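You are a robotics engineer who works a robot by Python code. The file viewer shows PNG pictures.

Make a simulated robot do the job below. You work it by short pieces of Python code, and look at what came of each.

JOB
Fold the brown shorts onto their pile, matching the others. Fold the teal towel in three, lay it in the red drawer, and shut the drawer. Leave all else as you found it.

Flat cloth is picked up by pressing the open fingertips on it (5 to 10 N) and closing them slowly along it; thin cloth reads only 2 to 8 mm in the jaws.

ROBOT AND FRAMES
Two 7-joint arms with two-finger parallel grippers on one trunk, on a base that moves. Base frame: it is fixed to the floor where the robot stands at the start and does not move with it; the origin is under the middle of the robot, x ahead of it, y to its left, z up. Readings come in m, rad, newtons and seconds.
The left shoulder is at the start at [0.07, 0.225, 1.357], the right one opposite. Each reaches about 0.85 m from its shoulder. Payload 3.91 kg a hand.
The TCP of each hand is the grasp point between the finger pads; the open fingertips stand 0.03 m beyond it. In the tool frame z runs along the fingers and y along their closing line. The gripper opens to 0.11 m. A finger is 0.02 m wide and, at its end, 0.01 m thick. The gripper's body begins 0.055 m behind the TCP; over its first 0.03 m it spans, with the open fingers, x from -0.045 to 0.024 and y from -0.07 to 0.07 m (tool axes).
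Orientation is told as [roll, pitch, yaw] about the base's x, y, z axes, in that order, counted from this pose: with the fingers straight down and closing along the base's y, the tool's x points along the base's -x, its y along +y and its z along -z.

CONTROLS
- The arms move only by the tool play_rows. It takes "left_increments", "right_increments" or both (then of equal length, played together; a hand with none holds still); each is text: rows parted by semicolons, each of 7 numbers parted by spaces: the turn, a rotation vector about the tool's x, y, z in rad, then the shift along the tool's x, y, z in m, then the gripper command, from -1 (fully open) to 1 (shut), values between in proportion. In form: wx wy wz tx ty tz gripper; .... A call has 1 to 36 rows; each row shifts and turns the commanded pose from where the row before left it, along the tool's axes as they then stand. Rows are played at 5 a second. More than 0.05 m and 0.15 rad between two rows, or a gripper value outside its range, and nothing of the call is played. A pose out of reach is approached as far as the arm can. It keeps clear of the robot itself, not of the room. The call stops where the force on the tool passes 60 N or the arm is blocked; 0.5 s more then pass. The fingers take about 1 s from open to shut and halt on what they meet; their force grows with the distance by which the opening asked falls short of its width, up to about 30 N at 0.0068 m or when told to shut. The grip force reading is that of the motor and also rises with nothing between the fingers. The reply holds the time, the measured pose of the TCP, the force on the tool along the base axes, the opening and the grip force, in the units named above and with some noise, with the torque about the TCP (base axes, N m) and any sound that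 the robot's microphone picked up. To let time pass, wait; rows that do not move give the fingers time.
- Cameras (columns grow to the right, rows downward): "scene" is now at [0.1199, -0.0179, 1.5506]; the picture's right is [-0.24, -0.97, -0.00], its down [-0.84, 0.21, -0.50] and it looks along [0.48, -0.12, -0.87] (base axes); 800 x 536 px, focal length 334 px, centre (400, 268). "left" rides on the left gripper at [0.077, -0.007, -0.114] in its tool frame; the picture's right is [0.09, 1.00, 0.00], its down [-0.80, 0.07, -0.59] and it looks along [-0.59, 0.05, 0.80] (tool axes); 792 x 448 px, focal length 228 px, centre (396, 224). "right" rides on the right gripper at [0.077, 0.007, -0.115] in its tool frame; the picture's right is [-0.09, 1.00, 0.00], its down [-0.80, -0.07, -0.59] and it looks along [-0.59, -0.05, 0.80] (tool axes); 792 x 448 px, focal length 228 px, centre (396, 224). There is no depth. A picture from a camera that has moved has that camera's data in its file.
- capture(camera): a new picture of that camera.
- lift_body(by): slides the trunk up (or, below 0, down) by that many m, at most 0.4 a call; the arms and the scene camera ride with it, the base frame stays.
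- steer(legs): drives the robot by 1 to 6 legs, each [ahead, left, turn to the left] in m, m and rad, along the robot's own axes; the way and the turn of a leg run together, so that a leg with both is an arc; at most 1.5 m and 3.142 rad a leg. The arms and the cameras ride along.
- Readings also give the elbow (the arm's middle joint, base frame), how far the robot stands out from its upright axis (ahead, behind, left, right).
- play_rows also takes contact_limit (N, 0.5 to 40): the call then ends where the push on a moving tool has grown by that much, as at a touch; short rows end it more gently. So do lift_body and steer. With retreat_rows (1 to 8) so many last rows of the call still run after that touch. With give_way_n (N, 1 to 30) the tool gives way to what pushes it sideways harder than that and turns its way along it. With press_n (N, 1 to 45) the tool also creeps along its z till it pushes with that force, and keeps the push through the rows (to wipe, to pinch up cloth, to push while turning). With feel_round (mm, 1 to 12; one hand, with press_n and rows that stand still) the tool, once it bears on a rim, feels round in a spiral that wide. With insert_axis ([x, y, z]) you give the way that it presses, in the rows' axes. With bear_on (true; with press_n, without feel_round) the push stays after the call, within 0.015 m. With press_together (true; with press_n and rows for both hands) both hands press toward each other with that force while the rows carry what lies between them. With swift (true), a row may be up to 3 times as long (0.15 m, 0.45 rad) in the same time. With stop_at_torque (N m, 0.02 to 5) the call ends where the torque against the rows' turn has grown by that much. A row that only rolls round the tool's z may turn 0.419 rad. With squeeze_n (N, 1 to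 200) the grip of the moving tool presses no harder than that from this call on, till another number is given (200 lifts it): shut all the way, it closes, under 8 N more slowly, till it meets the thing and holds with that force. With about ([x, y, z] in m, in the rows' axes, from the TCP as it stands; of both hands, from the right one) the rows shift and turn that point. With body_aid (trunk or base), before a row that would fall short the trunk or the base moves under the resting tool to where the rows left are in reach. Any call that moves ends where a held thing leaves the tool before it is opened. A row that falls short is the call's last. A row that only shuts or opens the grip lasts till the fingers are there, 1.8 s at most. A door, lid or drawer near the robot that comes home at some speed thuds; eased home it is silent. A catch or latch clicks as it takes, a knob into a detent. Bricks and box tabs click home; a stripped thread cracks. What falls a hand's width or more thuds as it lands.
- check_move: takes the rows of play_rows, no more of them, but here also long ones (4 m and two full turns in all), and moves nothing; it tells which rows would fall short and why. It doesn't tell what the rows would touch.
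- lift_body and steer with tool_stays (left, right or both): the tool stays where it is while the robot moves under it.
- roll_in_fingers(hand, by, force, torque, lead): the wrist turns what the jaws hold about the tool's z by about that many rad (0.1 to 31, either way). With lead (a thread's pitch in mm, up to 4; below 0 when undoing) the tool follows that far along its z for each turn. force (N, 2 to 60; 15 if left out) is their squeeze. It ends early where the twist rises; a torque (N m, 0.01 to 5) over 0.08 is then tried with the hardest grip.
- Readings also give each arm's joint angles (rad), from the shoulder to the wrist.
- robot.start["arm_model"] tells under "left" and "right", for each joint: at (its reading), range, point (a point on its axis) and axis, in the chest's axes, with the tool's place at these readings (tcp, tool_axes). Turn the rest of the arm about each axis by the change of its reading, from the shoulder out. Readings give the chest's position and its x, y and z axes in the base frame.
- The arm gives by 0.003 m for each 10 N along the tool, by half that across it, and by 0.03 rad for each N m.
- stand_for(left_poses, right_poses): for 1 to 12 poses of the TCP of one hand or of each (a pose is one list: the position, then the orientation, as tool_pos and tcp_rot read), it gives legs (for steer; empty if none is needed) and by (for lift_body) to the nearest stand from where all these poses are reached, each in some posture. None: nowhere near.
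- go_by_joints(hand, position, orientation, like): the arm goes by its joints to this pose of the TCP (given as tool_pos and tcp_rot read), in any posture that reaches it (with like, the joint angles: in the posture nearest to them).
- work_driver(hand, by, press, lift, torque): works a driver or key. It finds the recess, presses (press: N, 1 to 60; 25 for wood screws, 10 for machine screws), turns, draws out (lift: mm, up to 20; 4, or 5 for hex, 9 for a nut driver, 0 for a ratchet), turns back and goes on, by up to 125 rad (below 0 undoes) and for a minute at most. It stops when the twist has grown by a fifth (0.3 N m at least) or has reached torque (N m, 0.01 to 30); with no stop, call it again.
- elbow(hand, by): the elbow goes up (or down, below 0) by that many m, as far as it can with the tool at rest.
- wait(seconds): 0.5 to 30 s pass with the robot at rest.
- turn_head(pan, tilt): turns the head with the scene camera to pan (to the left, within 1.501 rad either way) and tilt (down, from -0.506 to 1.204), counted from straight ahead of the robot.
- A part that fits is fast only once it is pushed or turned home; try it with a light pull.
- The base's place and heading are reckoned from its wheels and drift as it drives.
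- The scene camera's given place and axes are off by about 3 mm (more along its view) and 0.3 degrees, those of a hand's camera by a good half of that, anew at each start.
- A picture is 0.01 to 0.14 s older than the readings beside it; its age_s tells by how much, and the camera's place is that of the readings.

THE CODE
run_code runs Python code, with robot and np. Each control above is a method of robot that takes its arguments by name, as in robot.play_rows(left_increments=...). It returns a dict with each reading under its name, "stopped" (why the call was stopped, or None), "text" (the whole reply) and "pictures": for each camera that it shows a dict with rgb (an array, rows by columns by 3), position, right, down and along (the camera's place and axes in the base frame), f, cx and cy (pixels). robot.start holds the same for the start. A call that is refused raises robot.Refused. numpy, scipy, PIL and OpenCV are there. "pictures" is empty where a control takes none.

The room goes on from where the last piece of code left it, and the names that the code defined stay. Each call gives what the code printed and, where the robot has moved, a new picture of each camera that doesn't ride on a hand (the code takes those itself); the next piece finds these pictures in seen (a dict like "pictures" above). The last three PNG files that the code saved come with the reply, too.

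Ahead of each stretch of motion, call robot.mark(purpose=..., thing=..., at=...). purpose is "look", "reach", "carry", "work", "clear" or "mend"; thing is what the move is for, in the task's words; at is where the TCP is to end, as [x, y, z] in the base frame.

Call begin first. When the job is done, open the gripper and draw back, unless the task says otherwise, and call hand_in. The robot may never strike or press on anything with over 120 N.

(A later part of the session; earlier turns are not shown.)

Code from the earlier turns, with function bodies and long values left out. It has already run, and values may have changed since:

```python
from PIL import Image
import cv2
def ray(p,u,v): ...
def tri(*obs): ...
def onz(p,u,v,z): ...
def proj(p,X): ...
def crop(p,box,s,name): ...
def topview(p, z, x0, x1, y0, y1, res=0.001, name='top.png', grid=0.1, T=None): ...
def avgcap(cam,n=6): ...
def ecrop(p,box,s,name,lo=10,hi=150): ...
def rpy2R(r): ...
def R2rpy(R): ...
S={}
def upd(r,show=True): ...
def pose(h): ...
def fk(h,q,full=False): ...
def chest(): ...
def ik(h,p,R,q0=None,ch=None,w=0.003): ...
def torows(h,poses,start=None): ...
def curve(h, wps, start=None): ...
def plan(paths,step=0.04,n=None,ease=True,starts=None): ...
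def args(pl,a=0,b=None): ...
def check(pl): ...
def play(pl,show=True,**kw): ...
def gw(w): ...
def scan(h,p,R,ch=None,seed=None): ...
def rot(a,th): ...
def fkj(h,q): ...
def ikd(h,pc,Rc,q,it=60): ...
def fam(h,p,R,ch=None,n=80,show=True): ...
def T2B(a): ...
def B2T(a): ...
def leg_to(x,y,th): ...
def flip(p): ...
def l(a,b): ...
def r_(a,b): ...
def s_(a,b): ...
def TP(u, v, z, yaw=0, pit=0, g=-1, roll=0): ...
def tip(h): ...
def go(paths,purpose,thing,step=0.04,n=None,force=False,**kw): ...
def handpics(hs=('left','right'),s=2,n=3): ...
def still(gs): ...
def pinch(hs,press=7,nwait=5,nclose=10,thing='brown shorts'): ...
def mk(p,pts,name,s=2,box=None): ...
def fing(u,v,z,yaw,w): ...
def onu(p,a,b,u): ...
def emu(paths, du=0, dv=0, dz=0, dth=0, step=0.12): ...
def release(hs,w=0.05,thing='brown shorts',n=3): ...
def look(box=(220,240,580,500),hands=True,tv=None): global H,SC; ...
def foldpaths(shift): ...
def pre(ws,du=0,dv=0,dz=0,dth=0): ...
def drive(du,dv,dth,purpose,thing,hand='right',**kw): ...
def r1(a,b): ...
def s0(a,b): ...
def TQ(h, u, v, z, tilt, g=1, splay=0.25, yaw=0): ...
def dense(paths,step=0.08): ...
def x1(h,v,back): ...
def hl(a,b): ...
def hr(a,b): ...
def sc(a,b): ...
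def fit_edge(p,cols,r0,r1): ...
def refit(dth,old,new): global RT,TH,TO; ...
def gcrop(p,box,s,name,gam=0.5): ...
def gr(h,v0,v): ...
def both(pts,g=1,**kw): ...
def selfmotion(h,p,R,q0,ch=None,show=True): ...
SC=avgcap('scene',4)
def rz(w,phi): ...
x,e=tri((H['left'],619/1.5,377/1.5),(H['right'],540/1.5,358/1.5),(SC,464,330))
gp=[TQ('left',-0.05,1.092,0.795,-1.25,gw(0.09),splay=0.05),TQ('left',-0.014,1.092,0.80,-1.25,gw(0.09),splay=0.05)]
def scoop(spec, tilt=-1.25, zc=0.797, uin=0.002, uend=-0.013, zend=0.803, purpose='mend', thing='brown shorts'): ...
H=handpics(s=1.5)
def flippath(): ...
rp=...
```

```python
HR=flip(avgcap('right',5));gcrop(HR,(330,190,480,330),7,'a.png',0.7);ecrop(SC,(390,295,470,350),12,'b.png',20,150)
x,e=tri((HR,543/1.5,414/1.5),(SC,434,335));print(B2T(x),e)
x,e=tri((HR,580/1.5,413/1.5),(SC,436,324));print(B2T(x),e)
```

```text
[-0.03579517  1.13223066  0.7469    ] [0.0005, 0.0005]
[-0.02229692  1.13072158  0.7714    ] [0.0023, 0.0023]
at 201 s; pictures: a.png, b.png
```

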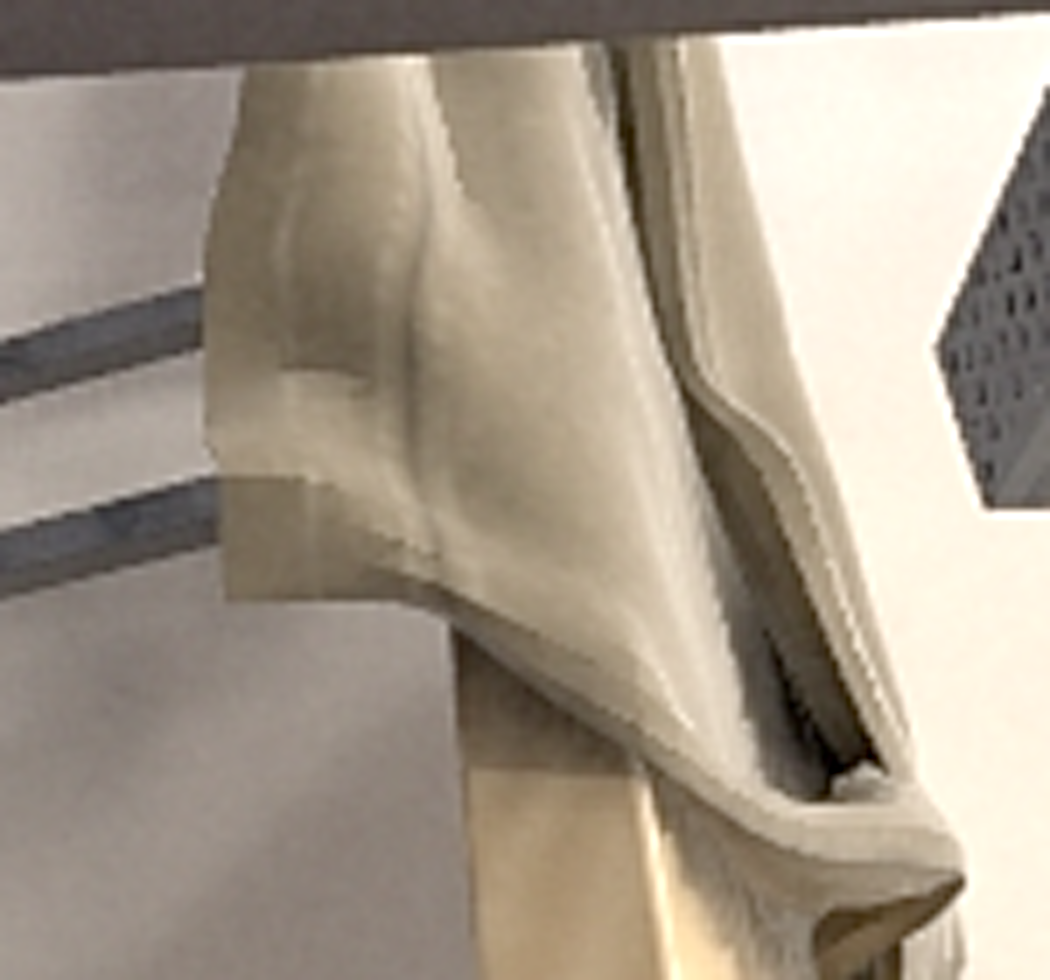

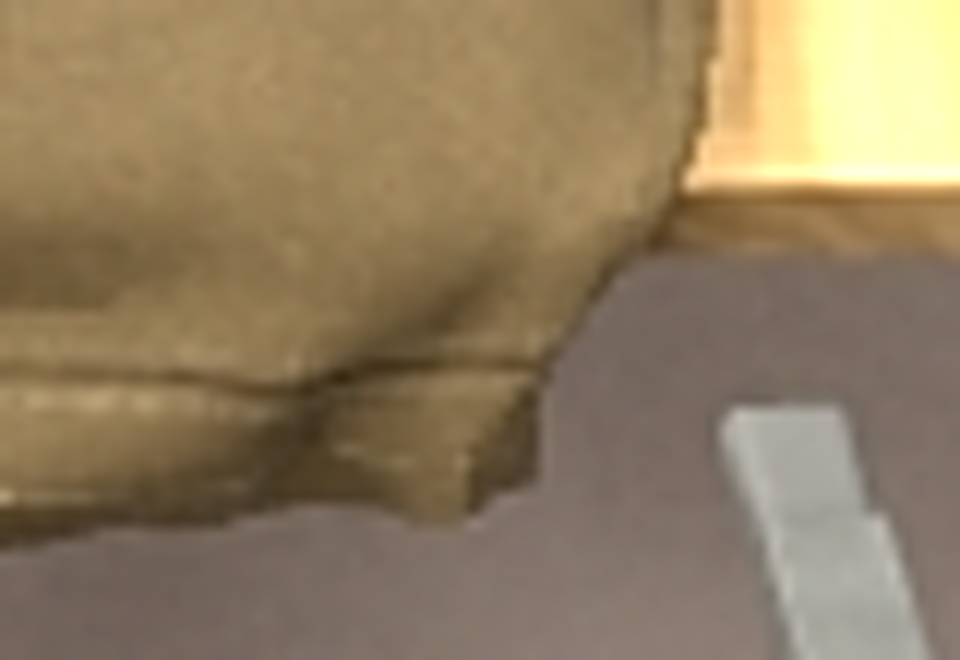

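```python
r=go({'right':[TQ('right',-0.085,1.152,0.778,-1.25,gw(0.108),splay=0.05)]},'mend','brown shorts',step=0.025,show=False)
r=scoop({'right':(1.152,0.05)},zc=0.776,uin=0.006,uend=-0.018,zend=0.795)
look(tv=(0.806,-0.1,0.55,0.8,1.6,0.0006))
```

```text
CHECK 5 rows: every row is in reach
CHECK 7 rows: every row is in reach
CHECK 10 rows: every row is in reach
t 207.7 stopped None
  left [0.6785, 0.9671, 0.8546] [-1.253, 0.011, 1.402] F [-2.6, 1.4, 1.5] w 0.0049 gf 30.2 q [-0.197, 0.738, -0.709, 1.881, 0.634, -0.316, 2.129] elb [0.26, 1.226, 1.029]
  right [0.6352, 0.6931, 0.8044] [-1.255, -0.016, 1.489] F [1.7, 1.0, 0.8] w 0.0058 gf 17.4 q [0.286, 0.442, -1.445, 1.525, 1.086, -0.489, -0.977] elb [0.272, 0.465, 0.991]
  ["right joints allow a turn about the tool's z of: [4.712, -2.618]"]
at 208 s; pictures: scene, a.png, left.png, right.png
```

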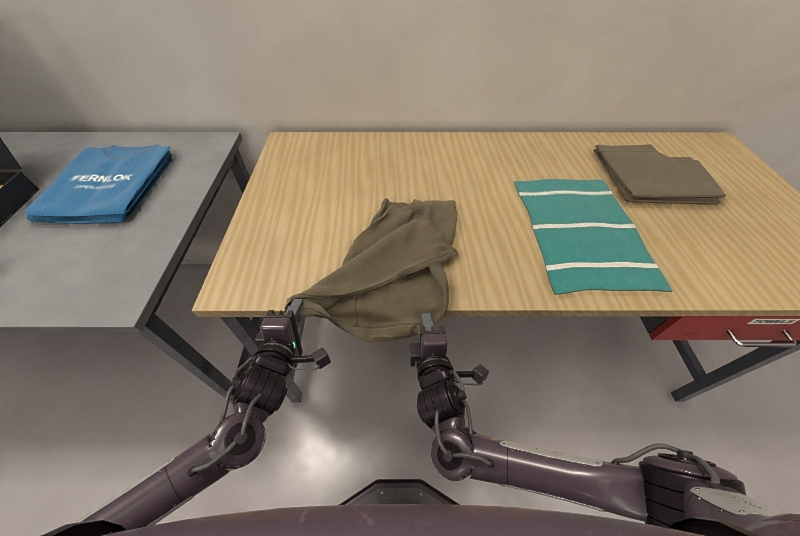

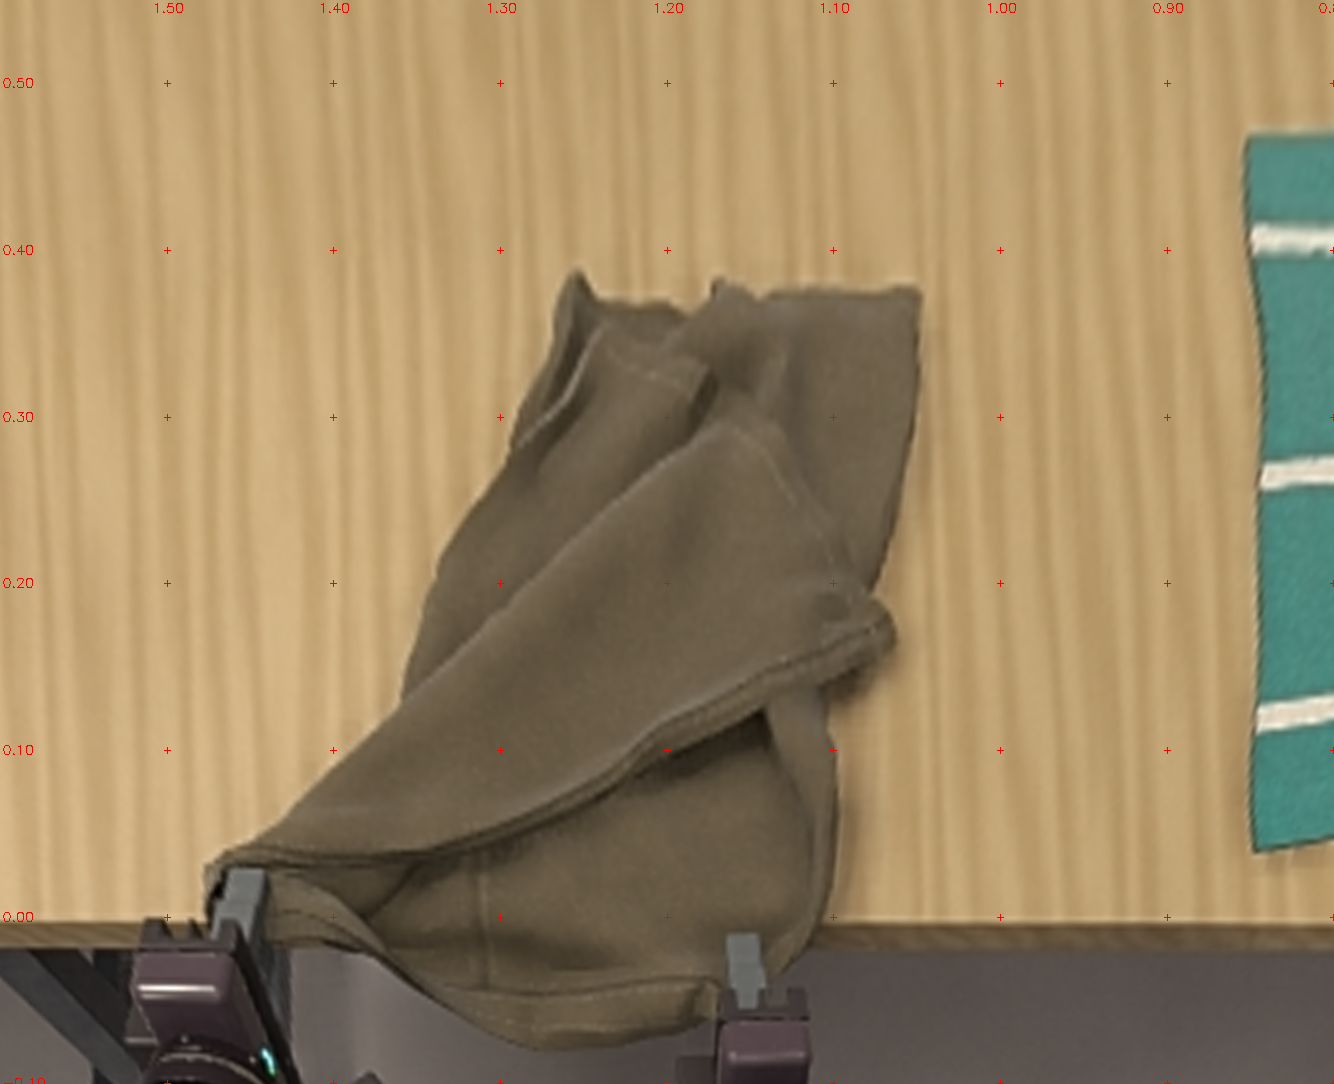

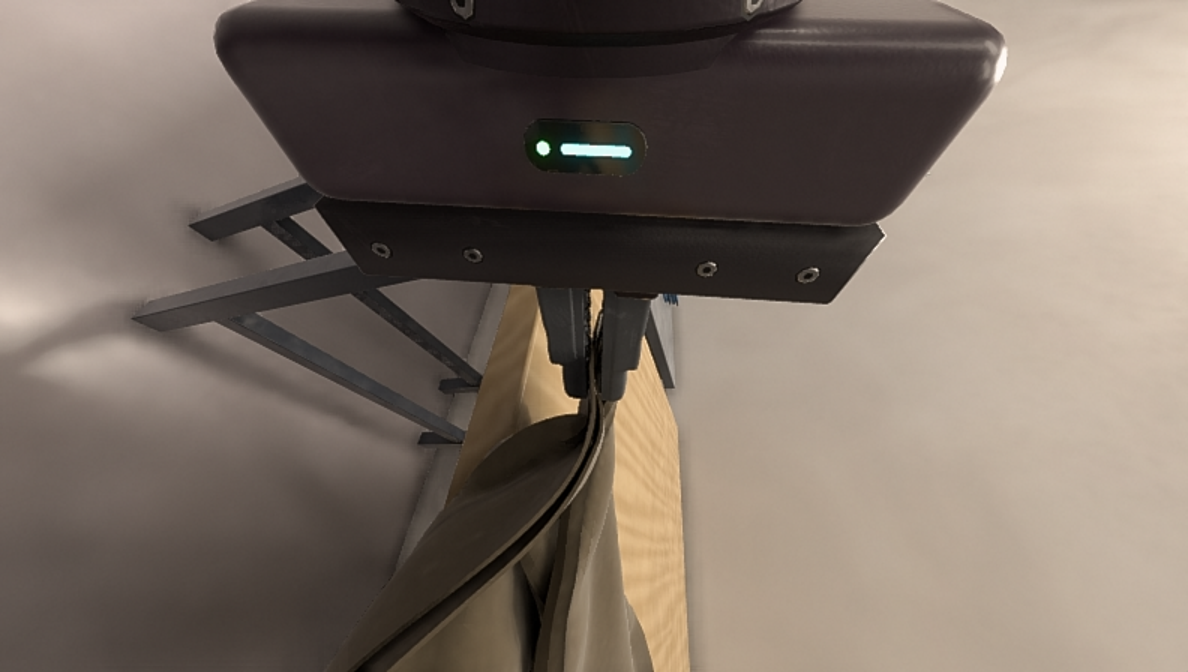

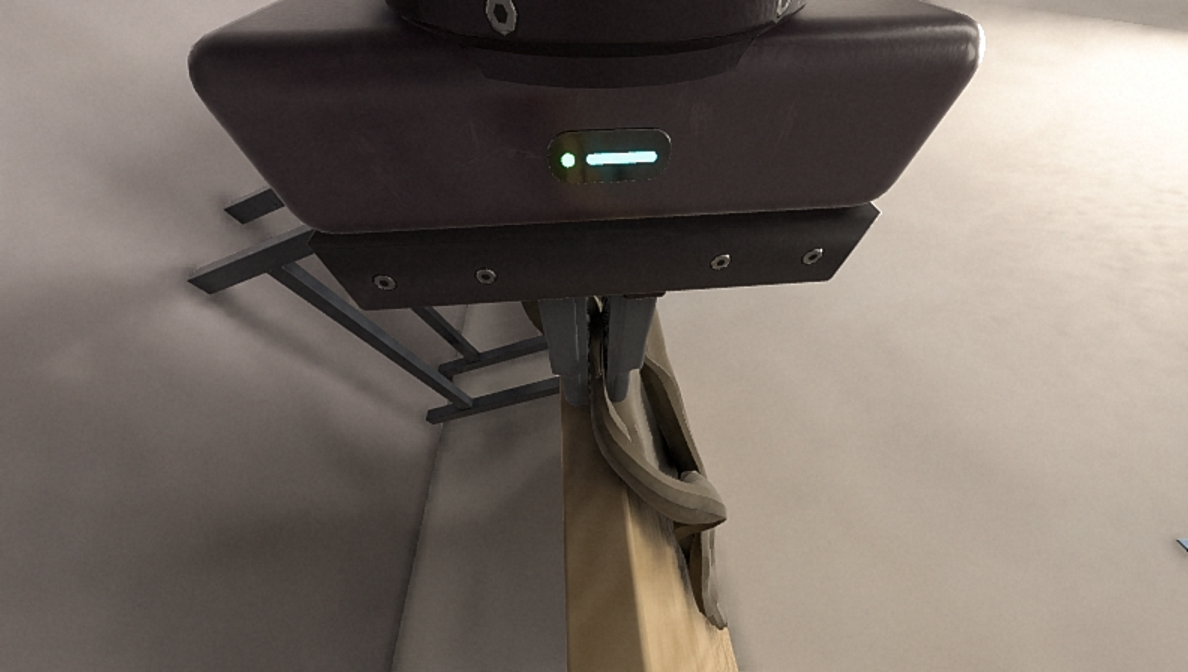

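```python
def corners(pts,vl=1.435,vr=1.11,g=1,yl=0,yr=0):
    return {'left':[rz(TQ('left',u,vl,z,t,g,splay=0.05,yaw=yl),-np.pi) for u,z,t in pts],'right':[TQ('right',u,vr,z,t,g,splay=0.05,yaw=yr) for u,z,t in pts]}
a=corners([(-0.02,0.90,-1.25)],1.43,1.125);b=corners([(0.02,1.10,-1.2),(0.12,1.37,-1.2)],1.435,1.112)
r=go({h:a[h]+b[h] for h in a},'mend','brown shorts',step=0.04)
SC=avgcap('scene',4);ecrop(SC,(200,0,560,300),4,'a.png',10,130);H=handpics(s=1.5)
```

```text
CHECK 18 rows: left hand would fall short: row 12, 13, 14, 15, 16, 17 (row 12: joint 5, 7 at its end (1 is at the shoulder); short by 0.019 m and 0.0 rad; another posture of the arm reaches the last pose; with body_aid the robot looks for a place from which the rows are in reach)
NOT PLAYED
at 208 s; pictures: scene, a.png, left.png, right.png
```

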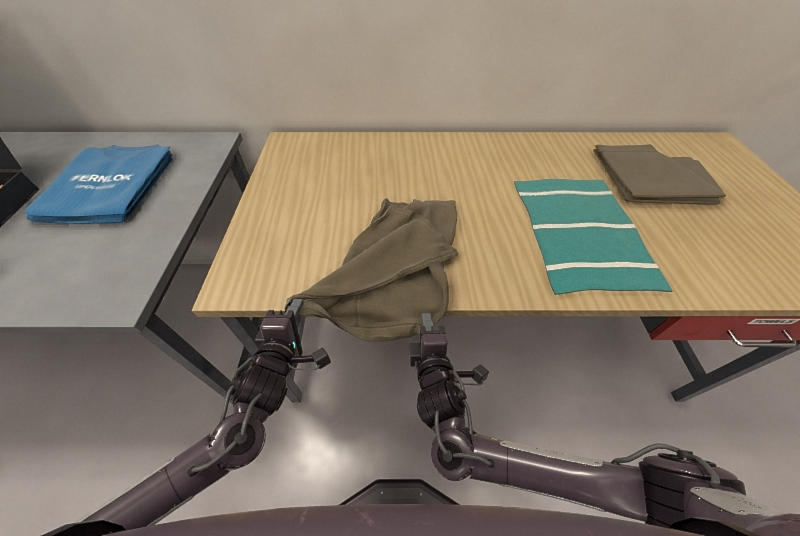

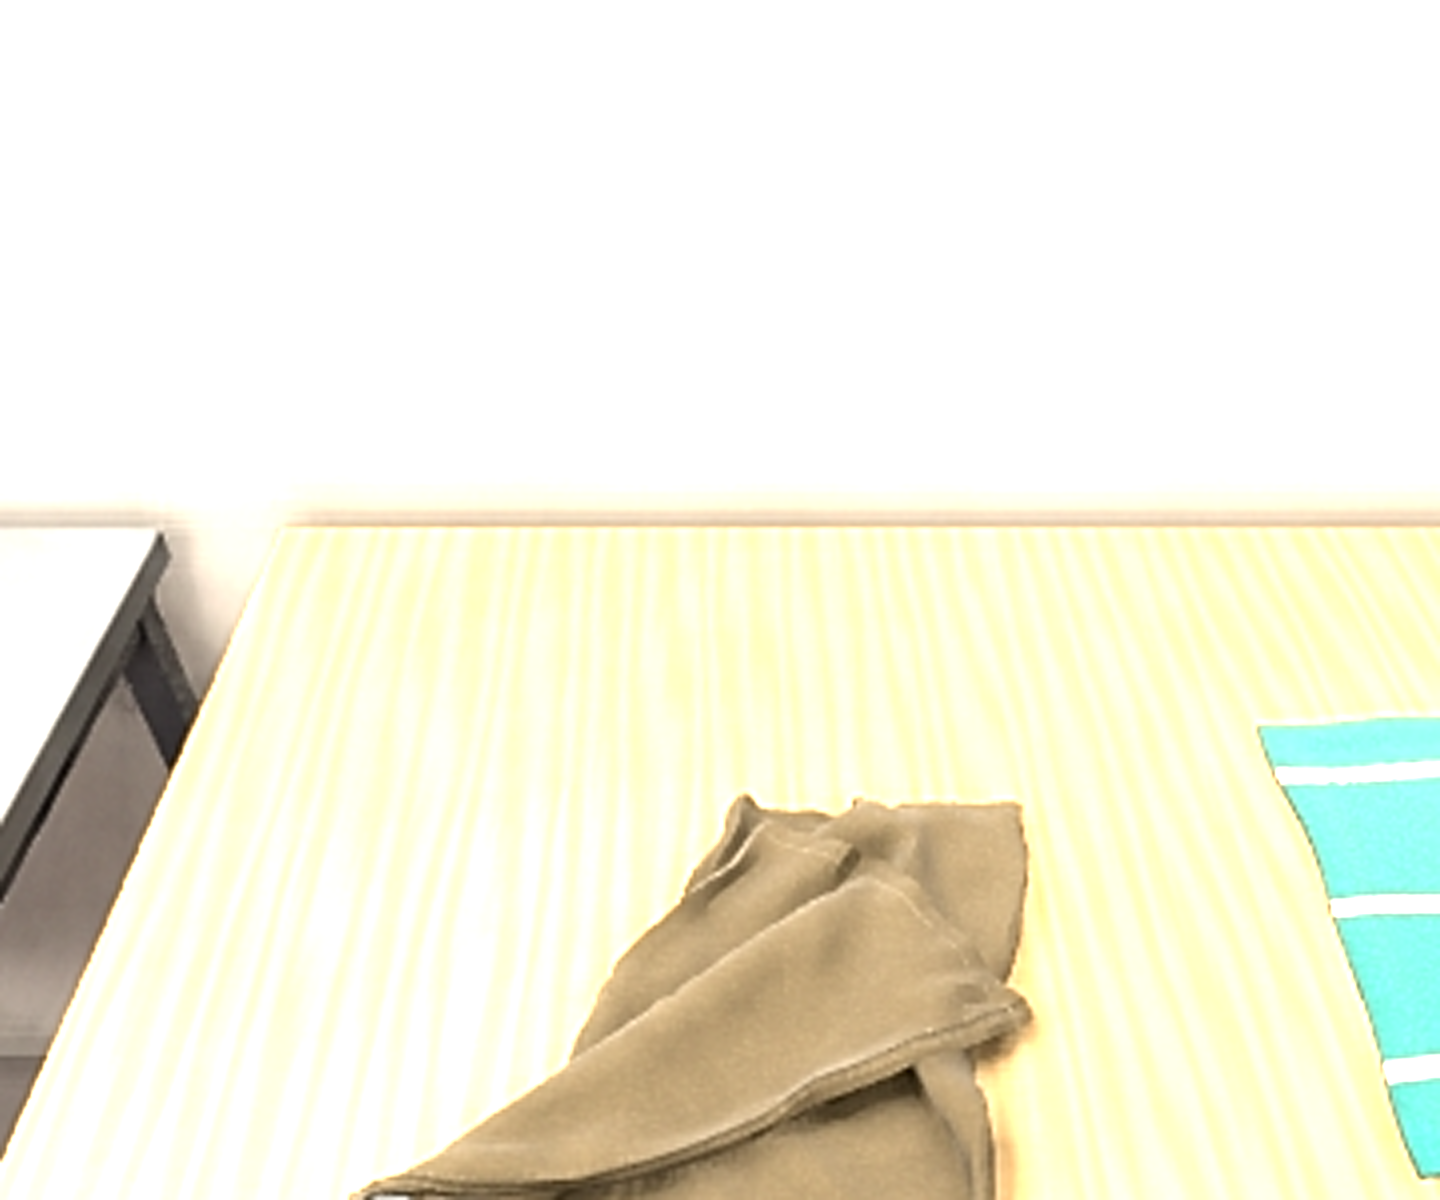

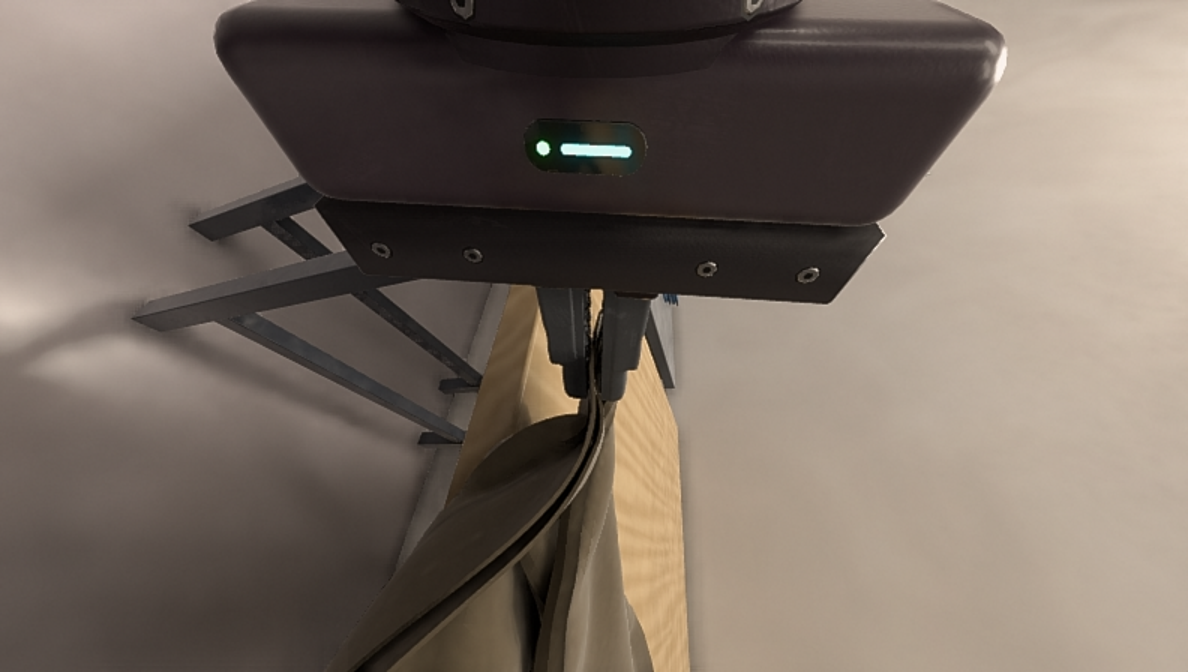

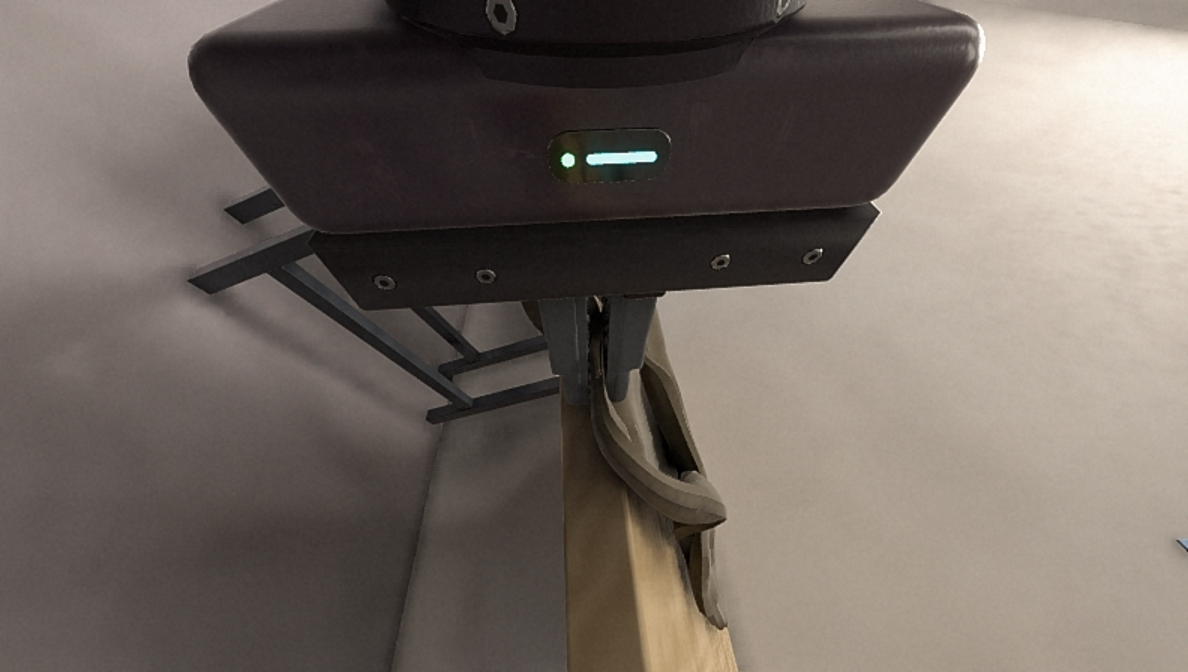

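```python
SC=avgcap('scene',3)
Image.fromarray(cv2.resize(SC['rgb'],None,fx=1.6,fy=1.6,interpolation=cv2.INTER_CUBIC)).save('a.png')
H=handpics(s=1.0)
print(S['text'])
print(tip('left'),tip('right'))
for k in ['left','right']:
    print(k,[ (j['range']) for j in robot.start['arm_model'][k]['joints']] if 'joints' in robot.start['arm_model'][k] else robot.start['arm_model'][k])
```

```text
time: 207.7
left_tool_pos: [0.6785, 0.9671, 0.8546]
left_tcp_rot: [-1.253, 0.011, 1.402]
left_ft_force: [-2.6, 1.4, 1.5]
left_mean force: [-2.5, 1.38, 1.52]
left_moment: [0.08, -0.14, -0.06]
left_grip_width: 0.0049
left_grasp_force: 30.2
left_joint angles: [-0.197, 0.738, -0.709, 1.881, 0.634, -0.316, 2.129]
left_elbow: [0.26, 1.226, 1.029]
right_tool_pos: [0.6352, 0.6931, 0.8044]
right_tcp_rot: [-1.255, -0.016, 1.489]
right_ft_force: [1.7, 1.0, 0.8]
right_mean force: [2.29, 0.7, -0.04]
right_moment: [0.09, 0.27, -0.02]
right_grip_width: 0.0058
right_grasp_force: 17.4
right_joint angles: [0.286, 0.442, -1.445, 1.525, 1.086, -0.489, -0.977]
right_elbow: [0.272, 0.465, 0.991]
right joints allow a turn about the tool's z of: [4.712, -2.618]
trunk travel left (down, up): [-0.753, 0.187]
robot x, y, heading: [0.1661, 0.8171, -0.135]
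stands out: [0.52, 0.26, 0.5, 0.4]
chest position: [0.1691, 0.8178, 1.258]
chest axes: [[0.9914, -0.1312, -0.0023], [0.1312, 0.9914, -0.0007], [0.0023, 0.0004, 1.0]]
head pan, tilt: [0.0, 0.901]
[-0.00954912  1.42660496  0.84522635] [-0.01792111  1.1520628   0.79508399]
left {'at': [-0.01693, 0.00297, -0.29671, 1.78617, -0.01361, -1.76732, 0.31015], 'range': [[-1.15192, 2.96706], [-0.40143, 2.56563], [-2.56563, 2.56563], [0.03491, 2.51327], [-1.46608, 1.46608], [-2.00713, 2.00713], [-3.00197, 3.00197]], 'point': [[0.0655, 0.1564, 0.0002], [0.0655, 0.2264, 0.0002], [0.0643, 0.2266, -0.0898], [0.0806, 0.2211, -0.3001], [0.3514, 0.1384, -0.2626], [0.4214, 0.116, -0.2475], [0.4217, 0.1159, -0.3025]], 'axis': [[0.0, -1.0, 0.0011], [0.9999, 0.0, -0.0136], [0.0136, -0.0019, 0.9999], [-0.2924, -0.9563, 0.0022], [-0.191, 0.0606, 0.9797], [-0.3052, -0.9523, -0.0006], [-0.0051, 0.0011, 1.0]], 'slides': [False, False, False, False, False, False, False], 'tcp': [0.4224, 0.1158, -0.4375], 'tool_axes': [[-1.0, 0.0, -0.0051], [0.0, 1.0, -0.0011], [0.0051, -0.0011, -1.0]]}
right {'at': [0.65467, 0.79901, -1.0835, 1.42977, -1.22051, -0.54454, 1.94517], 'range': [[-1.15192, 2.96706], [-0.40143, 2.56563], [-2.56563, 2.56563], [0.03491, 2.51327], [-1.46608, 1.46608], [-2.00713, 2.00713], [-3.00197, 3.00197]], 'point': [[0.0655, -0.1536, 0.0006], [0.0655, -0.2236, 0.0006], [0.1039, -0.2881, -0.049], [0.2086, -0.4264, -0.169], [0.4458, -0.2972, -0.2621], [0.4319, -0.2612, -0.3264], [0.4321, -0.2613, -0.3814]], 'axis': [[0.0, -1.0, 0.0011], [-0.7912, -0.0006, -0.6115], [0.4265, -0.7172, -0.5511], [0.494, -0.3257, 0.8062], [0.3158, -0.7967, -0.5154], [0.9304, 0.3665, 0.0036], [0.0045, -0.0016, -1.0]], 'slides': [False, False, False, False, False, False, False], 'tcp': [0.4327, -0.2615, -0.5164],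 'tool_axes': [[-1.0, -0.0008, -0.0045], [-0.0008, 1.0, -0.0016], [0.0045, -0.0016, -1.0]]}
at 208 s; pictures: a.png, left.png, right.png
```

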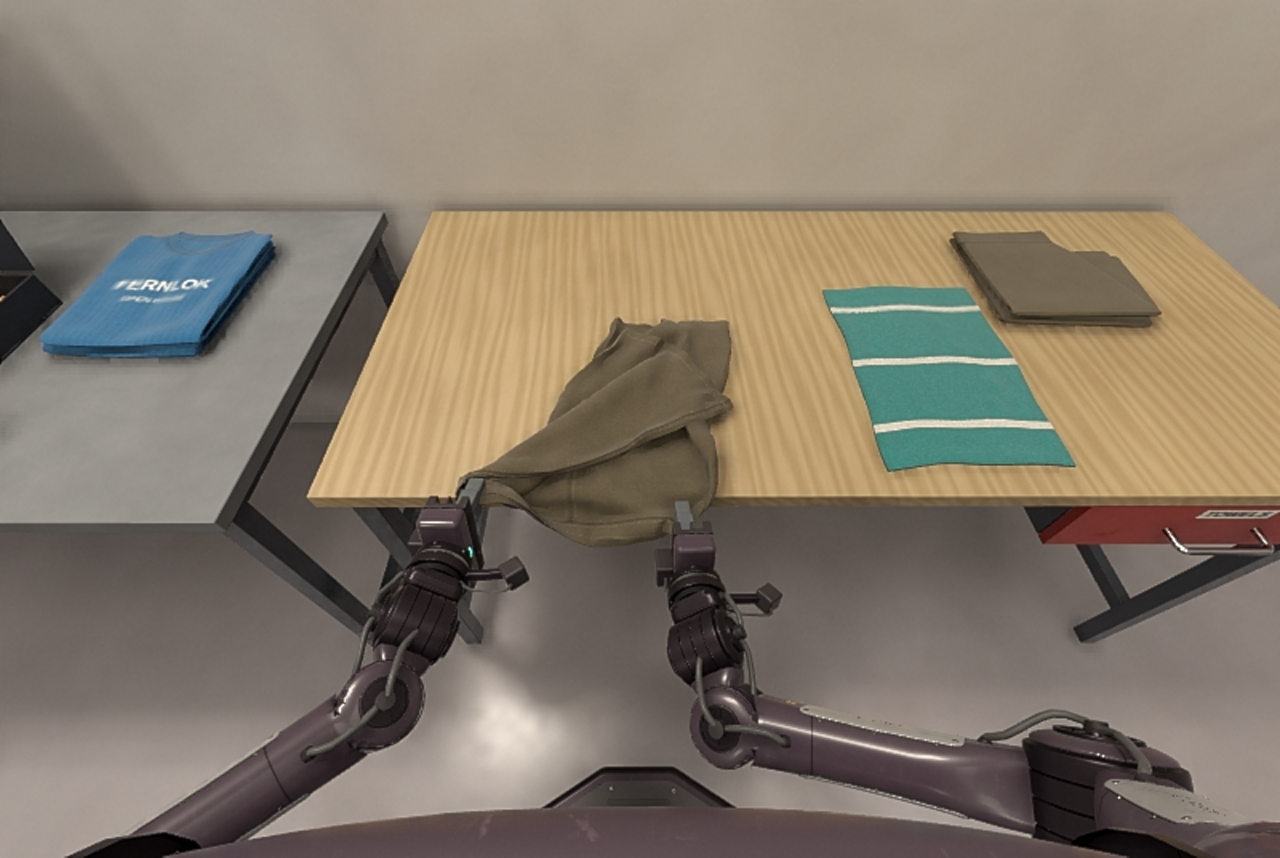

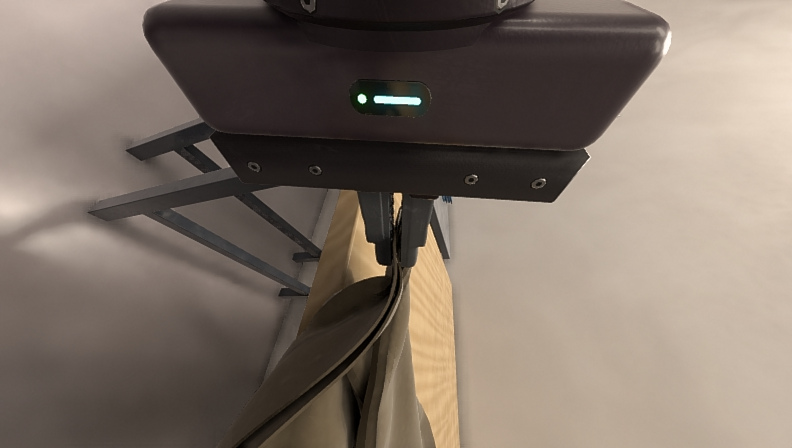

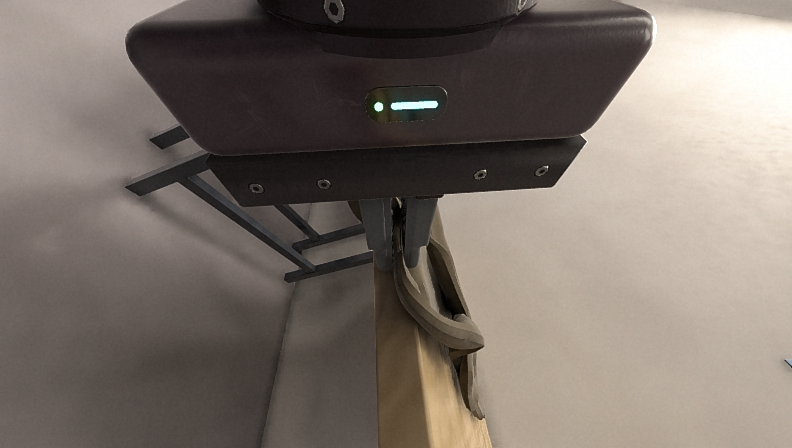

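```python
def tst(paths,step=0.1):
    pl=plan(paths,step=0.04)
    r=robot.check_move(**args(pl,0,36));return r['text'][:420]
for name,pts,yl in [('a',[(-0.02,0.90,-1.25),(0.02,1.10,-1.5),(0.12,1.37,-1.7)],0),
                 ('b',[(-0.02,0.90,-1.25),(0.05,1.10,-1.35),(0.2,1.37,-1.5)],0),
                 ('c',[(-0.02,0.90,-1.25),(0.02,1.05,-1.25),(0.12,1.19,-1.2)],0),
                 ('d',[(-0.02,0.90,-1.25),(0.02,1.05,-1.3),(0.12,1.19,-1.4)],0),
                 ('e',[(-0.02,0.90,-1.25),(0.02,1.10,-1.2),(0.12,1.37,-1.2)],-0.3),
                 ('f',[(-0.02,0.90,-1.25),(0.02,1.10,-1.2),(0.12,1.37,-1.2)],0.3)]:
    print(name,tst(corners(pts,1.435,1.112,yl=yl)));print()
```

```text
a every row is in reach

b every row is in reach

c every row is in reach

d every row is in reach

e left hand would fall short: row 13, 14, 15, 16, 17 (row 13: joint 5, 7 at its end (1 is at the shoulder); short by 0.039 m and 0.017 rad; another posture of the arm reaches the last pose; with body_aid the robot looks for a place from which the rows are in reach)

f left hand would fall short: row 11, 12, 13, 14, 15, 16, 17, 18 (row 11: the arm would meet the robot's body; short by 0.019 m and 0.0 rad; another posture of the arm reaches the last pose; with body_aid the robot looks for a place from which the rows are in reach)
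at 208 s; pictures: scene
```

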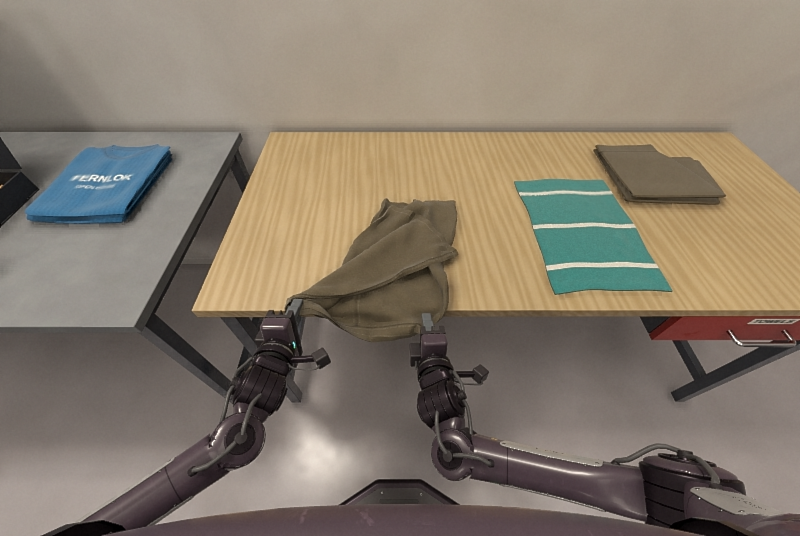

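```python
for t,u in [(-1.3,0.25),(-1.35,0.25),(-1.4,0.25),(-1.45,0.25),(-1.5,0.2)]:
    P=corners([(-0.02,0.90,-1.25)],1.43,1.125);Q=corners([(0.06,1.10,(t-1.25)/2),(u,1.37,t)],1.435,1.112)
    path={h:P[h]+Q[h] for h in P}
    tx=tst(path);print(t,u,tx[:200])
    if 'every row' in tx: break
r=go(path,'mend','brown shorts',step=0.035)
SC=avgcap('scene',3)
Image.fromarray(cv2.resize(SC['rgb'],None,fx=1.6,fy=1.6,interpolation=cv2.INTER_CUBIC)).save('a.png')
H=handpics(s=1.0)
print(tip('left'),tip('right'))
```

```text
-1.3 0.25 every row is in reach
CHECK 21 rows: every row is in reach
t 212.5 stopped None
  left [0.9363, 0.9434, 1.3782] [-1.299, 0.014, 1.388] F [-4.2, -4.2, -1.0] w 0.0046 gf 30.0 q [1.192, 0.267, -0.113, 1.405, -0.782, -1.133, 2.45] elb [0.549, 1.071, 1.169]
  right [0.8971, 0.621, 1.3784] [-1.297, -0.009, 1.499] F [0.9, 5.2, -2.8] w 0.0052 gf 29.8 q [1.162, -0.009, -0.297, 1.4, -0.026, -1.251, -1.26] elb [0.488, 0.557, 1.157]
  ["left joints allow a turn about the tool's z of: [6.283, -2.443]", "right joints allow a turn about the tool's z of: [1.571, -4.189]"]
[0.24955964 1.43518854 1.37014692] [0.25133655 1.11380977 1.37028868]
at 213 s; pictures: scene, a.png, left.png, right.png
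```

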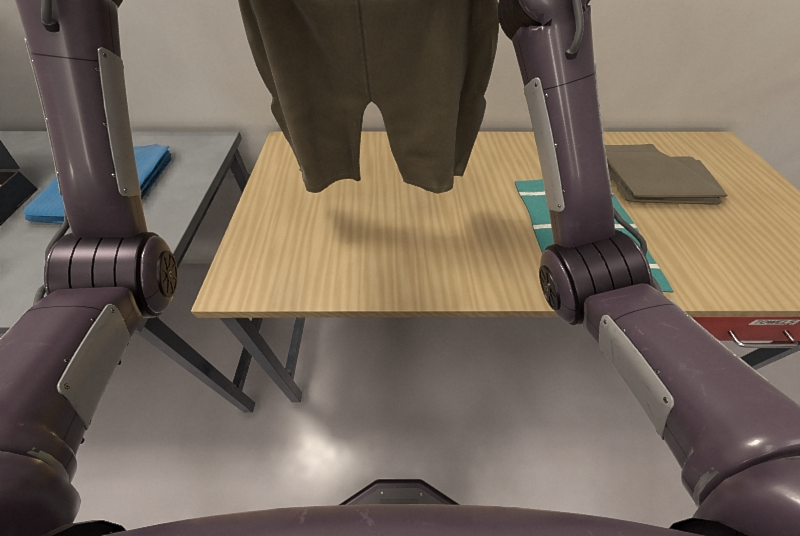

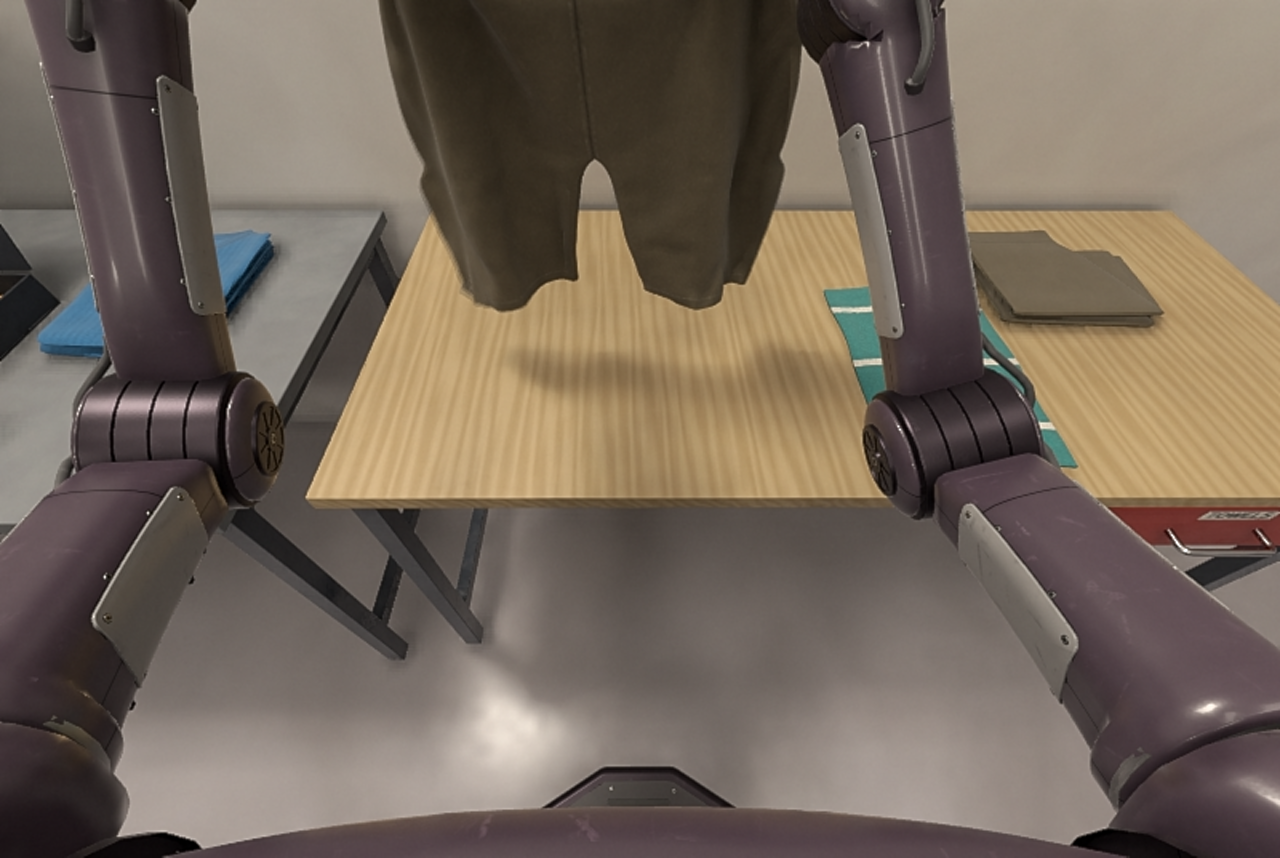

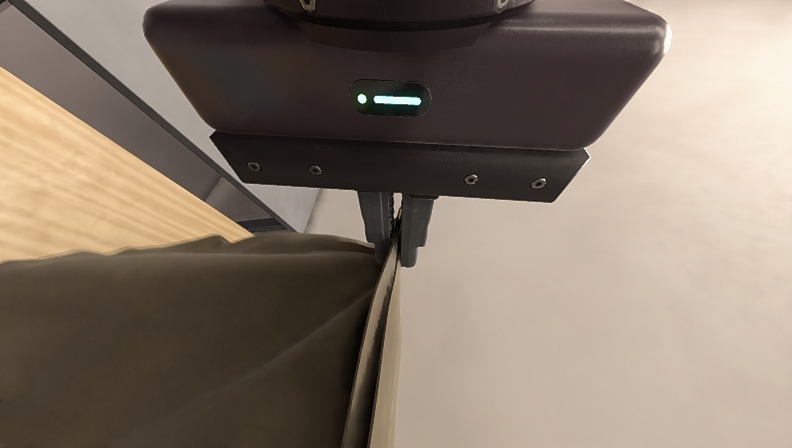

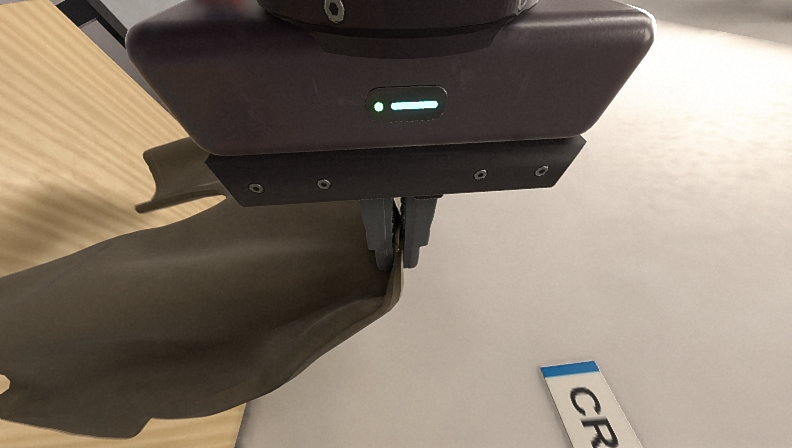

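```python
def emu2(paths,du=0,dv=0,dz=0,dth=0,step=0.06,starts=None):
    out={h:pre(ws,du,dv,dz,dth) for h,ws in paths.items()}
    pl=plan(out,step=0.045)
    # thin to <=36 rows
    N=len(next(iter(pl.values())));k=int(np.ceil(N/36))
    idx=list(range(N-1,-1,-k))[::-1]
    r=robot.check_move(**{h+'_increments':';'.join(torows(h,[v[i] for i in idx])) for h,v in pl.items()})
    return len(idx),r['text'][:330]
b=B2T([*S['robot x, y, heading'][:2],0]);print(b)
for du in [0.12,0.17,0.22]:
  for tend in [-0.8,-1.0,-1.2]:
    u0=b[0]+du+0.89
    pts=[(u0,1.34,-1.35),(u0-0.09,1.26,-1.2),(0.28,1.10,-1.0),(0.10,0.92,tend),(-0.015,0.812,tend)]
    print(du,tend,round(u0,3),emu2(corners(pts,1.435,1.112),du=du));print()
```

```text
[-0.52739831  1.21446568  0.        ]
0.12 -0.8 0.483 (23, 'every row is in reach')

0.12 -1.0 0.483 (23, 'every row is in reach')

0.12 -1.2 0.483 (23, 'every row is in reach')

0.17 -0.8 0.533 (24, 'every row is in reach')

0.17 -1.0 0.533 (24, 'every row is in reach')

0.17 -1.2 0.533 (24, 'every row is in reach')

0.22 -0.8 0.583 (25, 'every row is in reach')

0.22 -1.0 0.583 (25, 'every row is in reach')

0.22 -1.2 0.583 (25, 'every row is in reach')
at 216 s; pictures: scene
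```

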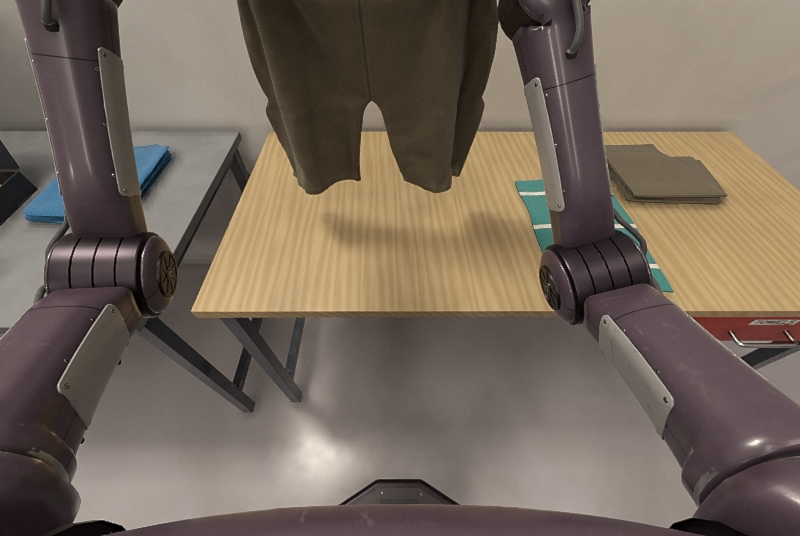

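```python
for du,dv in [(0.26,0.06),(0.29,0.06),(0.29,0.0)]:
  for tend in [-1.0,-1.2]:
    u0=min(0.62,b[0]+du+0.89)
    pts=[(u0,1.34,-1.35),(u0-0.09,1.26,-1.2),(0.30,1.09,-1.0),(0.11,0.92,tend),(-0.015,0.812,tend)]
    print(du,dv,tend,round(u0,3),emu2(corners(pts,1.435+0.02,1.112+0.02),du=du,dv=dv));print()
print(S['stands out'])
```

```text
0.26 0.06 -1.0 0.62 (25, 'every row is in reach')

0.26 0.06 -1.2 0.62 (26, 'every row is in reach')

0.29 0.06 -1.0 0.62 (24, 'left hand would fall short: row 15, 16, 17, 18, 19, 20, 21, 22, 23, 24 (row 15: joint 4, 7 at its end (1 is at the shoulder); short by 0.008 m and 0.0 rad; another posture of the arm reaches the last pose; with body_aid the robot looks for a place from which the rows are in reach)\nright hand would fall short: row 20, 23, 24 (row')

0.29 0.06 -1.2 0.62 (24, 'left hand would fall short: row 15, 16, 17, 18, 19, 20, 21, 22, 23, 24 (row 15: joint 4, 7 at its end (1 is at the shoulder); short by 0.019 m and 0.017 rad; another posture of the arm reaches the last pose; with body_aid the robot looks for a place from which the rows are in reach)\nright hand would fall short: row 20, 21, 22, 2')

0.29 0.0 -1.0 0.62 (24, "left hand would fall short: row 13, 14, 15, 16, 17, 18, 19, 20, 21, 22, 23, 24 (row 13: the arm would meet the robot's body; short by 0.02 m and 0.017 rad; another posture of the arm reaches the last pose; with body_aid the robot looks for a place from which the rows are in reach)\nright hand would fall short: row 24 (row 24: joi")

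0.29 0.0 -1.2 0.62 (24, "left hand would fall short: row 13, 14, 15, 16, 17, 18, 19, 20, 21, 22, 23, 24 (row 13: the arm would meet the robot's body; short by 0.031 m and 0.017 rad; another posture of the arm reaches the last pose; with body_aid the robot looks for a place from which the rows are in reach)\nright hand would fall short: row 20, 21, 22, 23")

[0.78, 0.26, 0.36, 0.28]
at 218 s; pictures: scene
```

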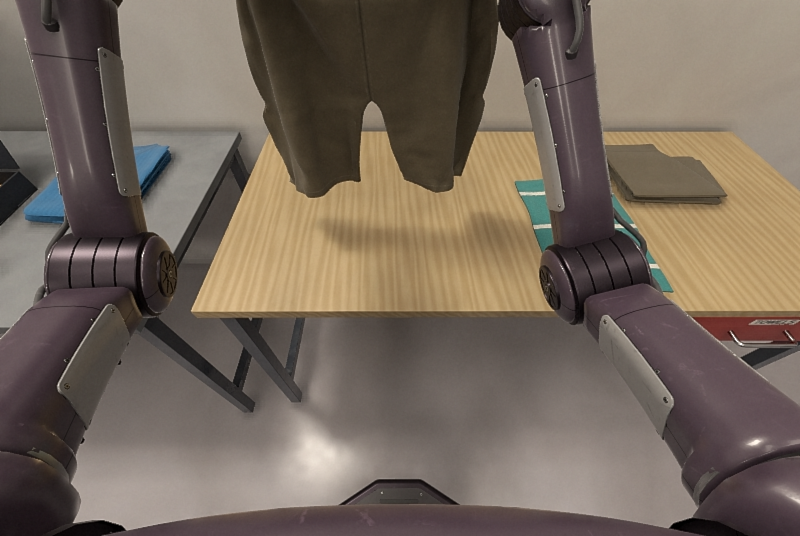

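```python
r=drive(0.24,0.055,0.008,'mend','brown shorts')
SC=avgcap('scene',3)
Image.fromarray(cv2.resize(SC['rgb'],None,fx=1.6,fy=1.6,interpolation=cv2.INTER_CUBIC)).save('a.png')
print(tip('left'),tip('right'))
```

```text
t 221.1 stopped None
  left [1.1753, 0.9699, 1.3784] [-1.299, 0.012, 1.389] F [-2.8, -4.1, 0.5] w 0.0046 gf 30.3 q [1.192, 0.267, -0.113, 1.401, -0.78, -1.131, 2.449] elb [0.788, 1.097, 1.17]
  right [1.1362, 0.6473, 1.3783] [-1.297, -0.009, 1.501] F [1.1, 6.9, -0.9] w 0.0052 gf 30.0 q [1.162, -0.009, -0.297, 1.4, -0.026, -1.251, -1.26] elb [0.727, 0.582, 1.157]
base [-0.293  1.267  0.   ] -0.001
[0.48330922 1.49167465 1.37034671] [0.48520458 1.17012284 1.37018868]
at 221 s; pictures: scene, a.png
```

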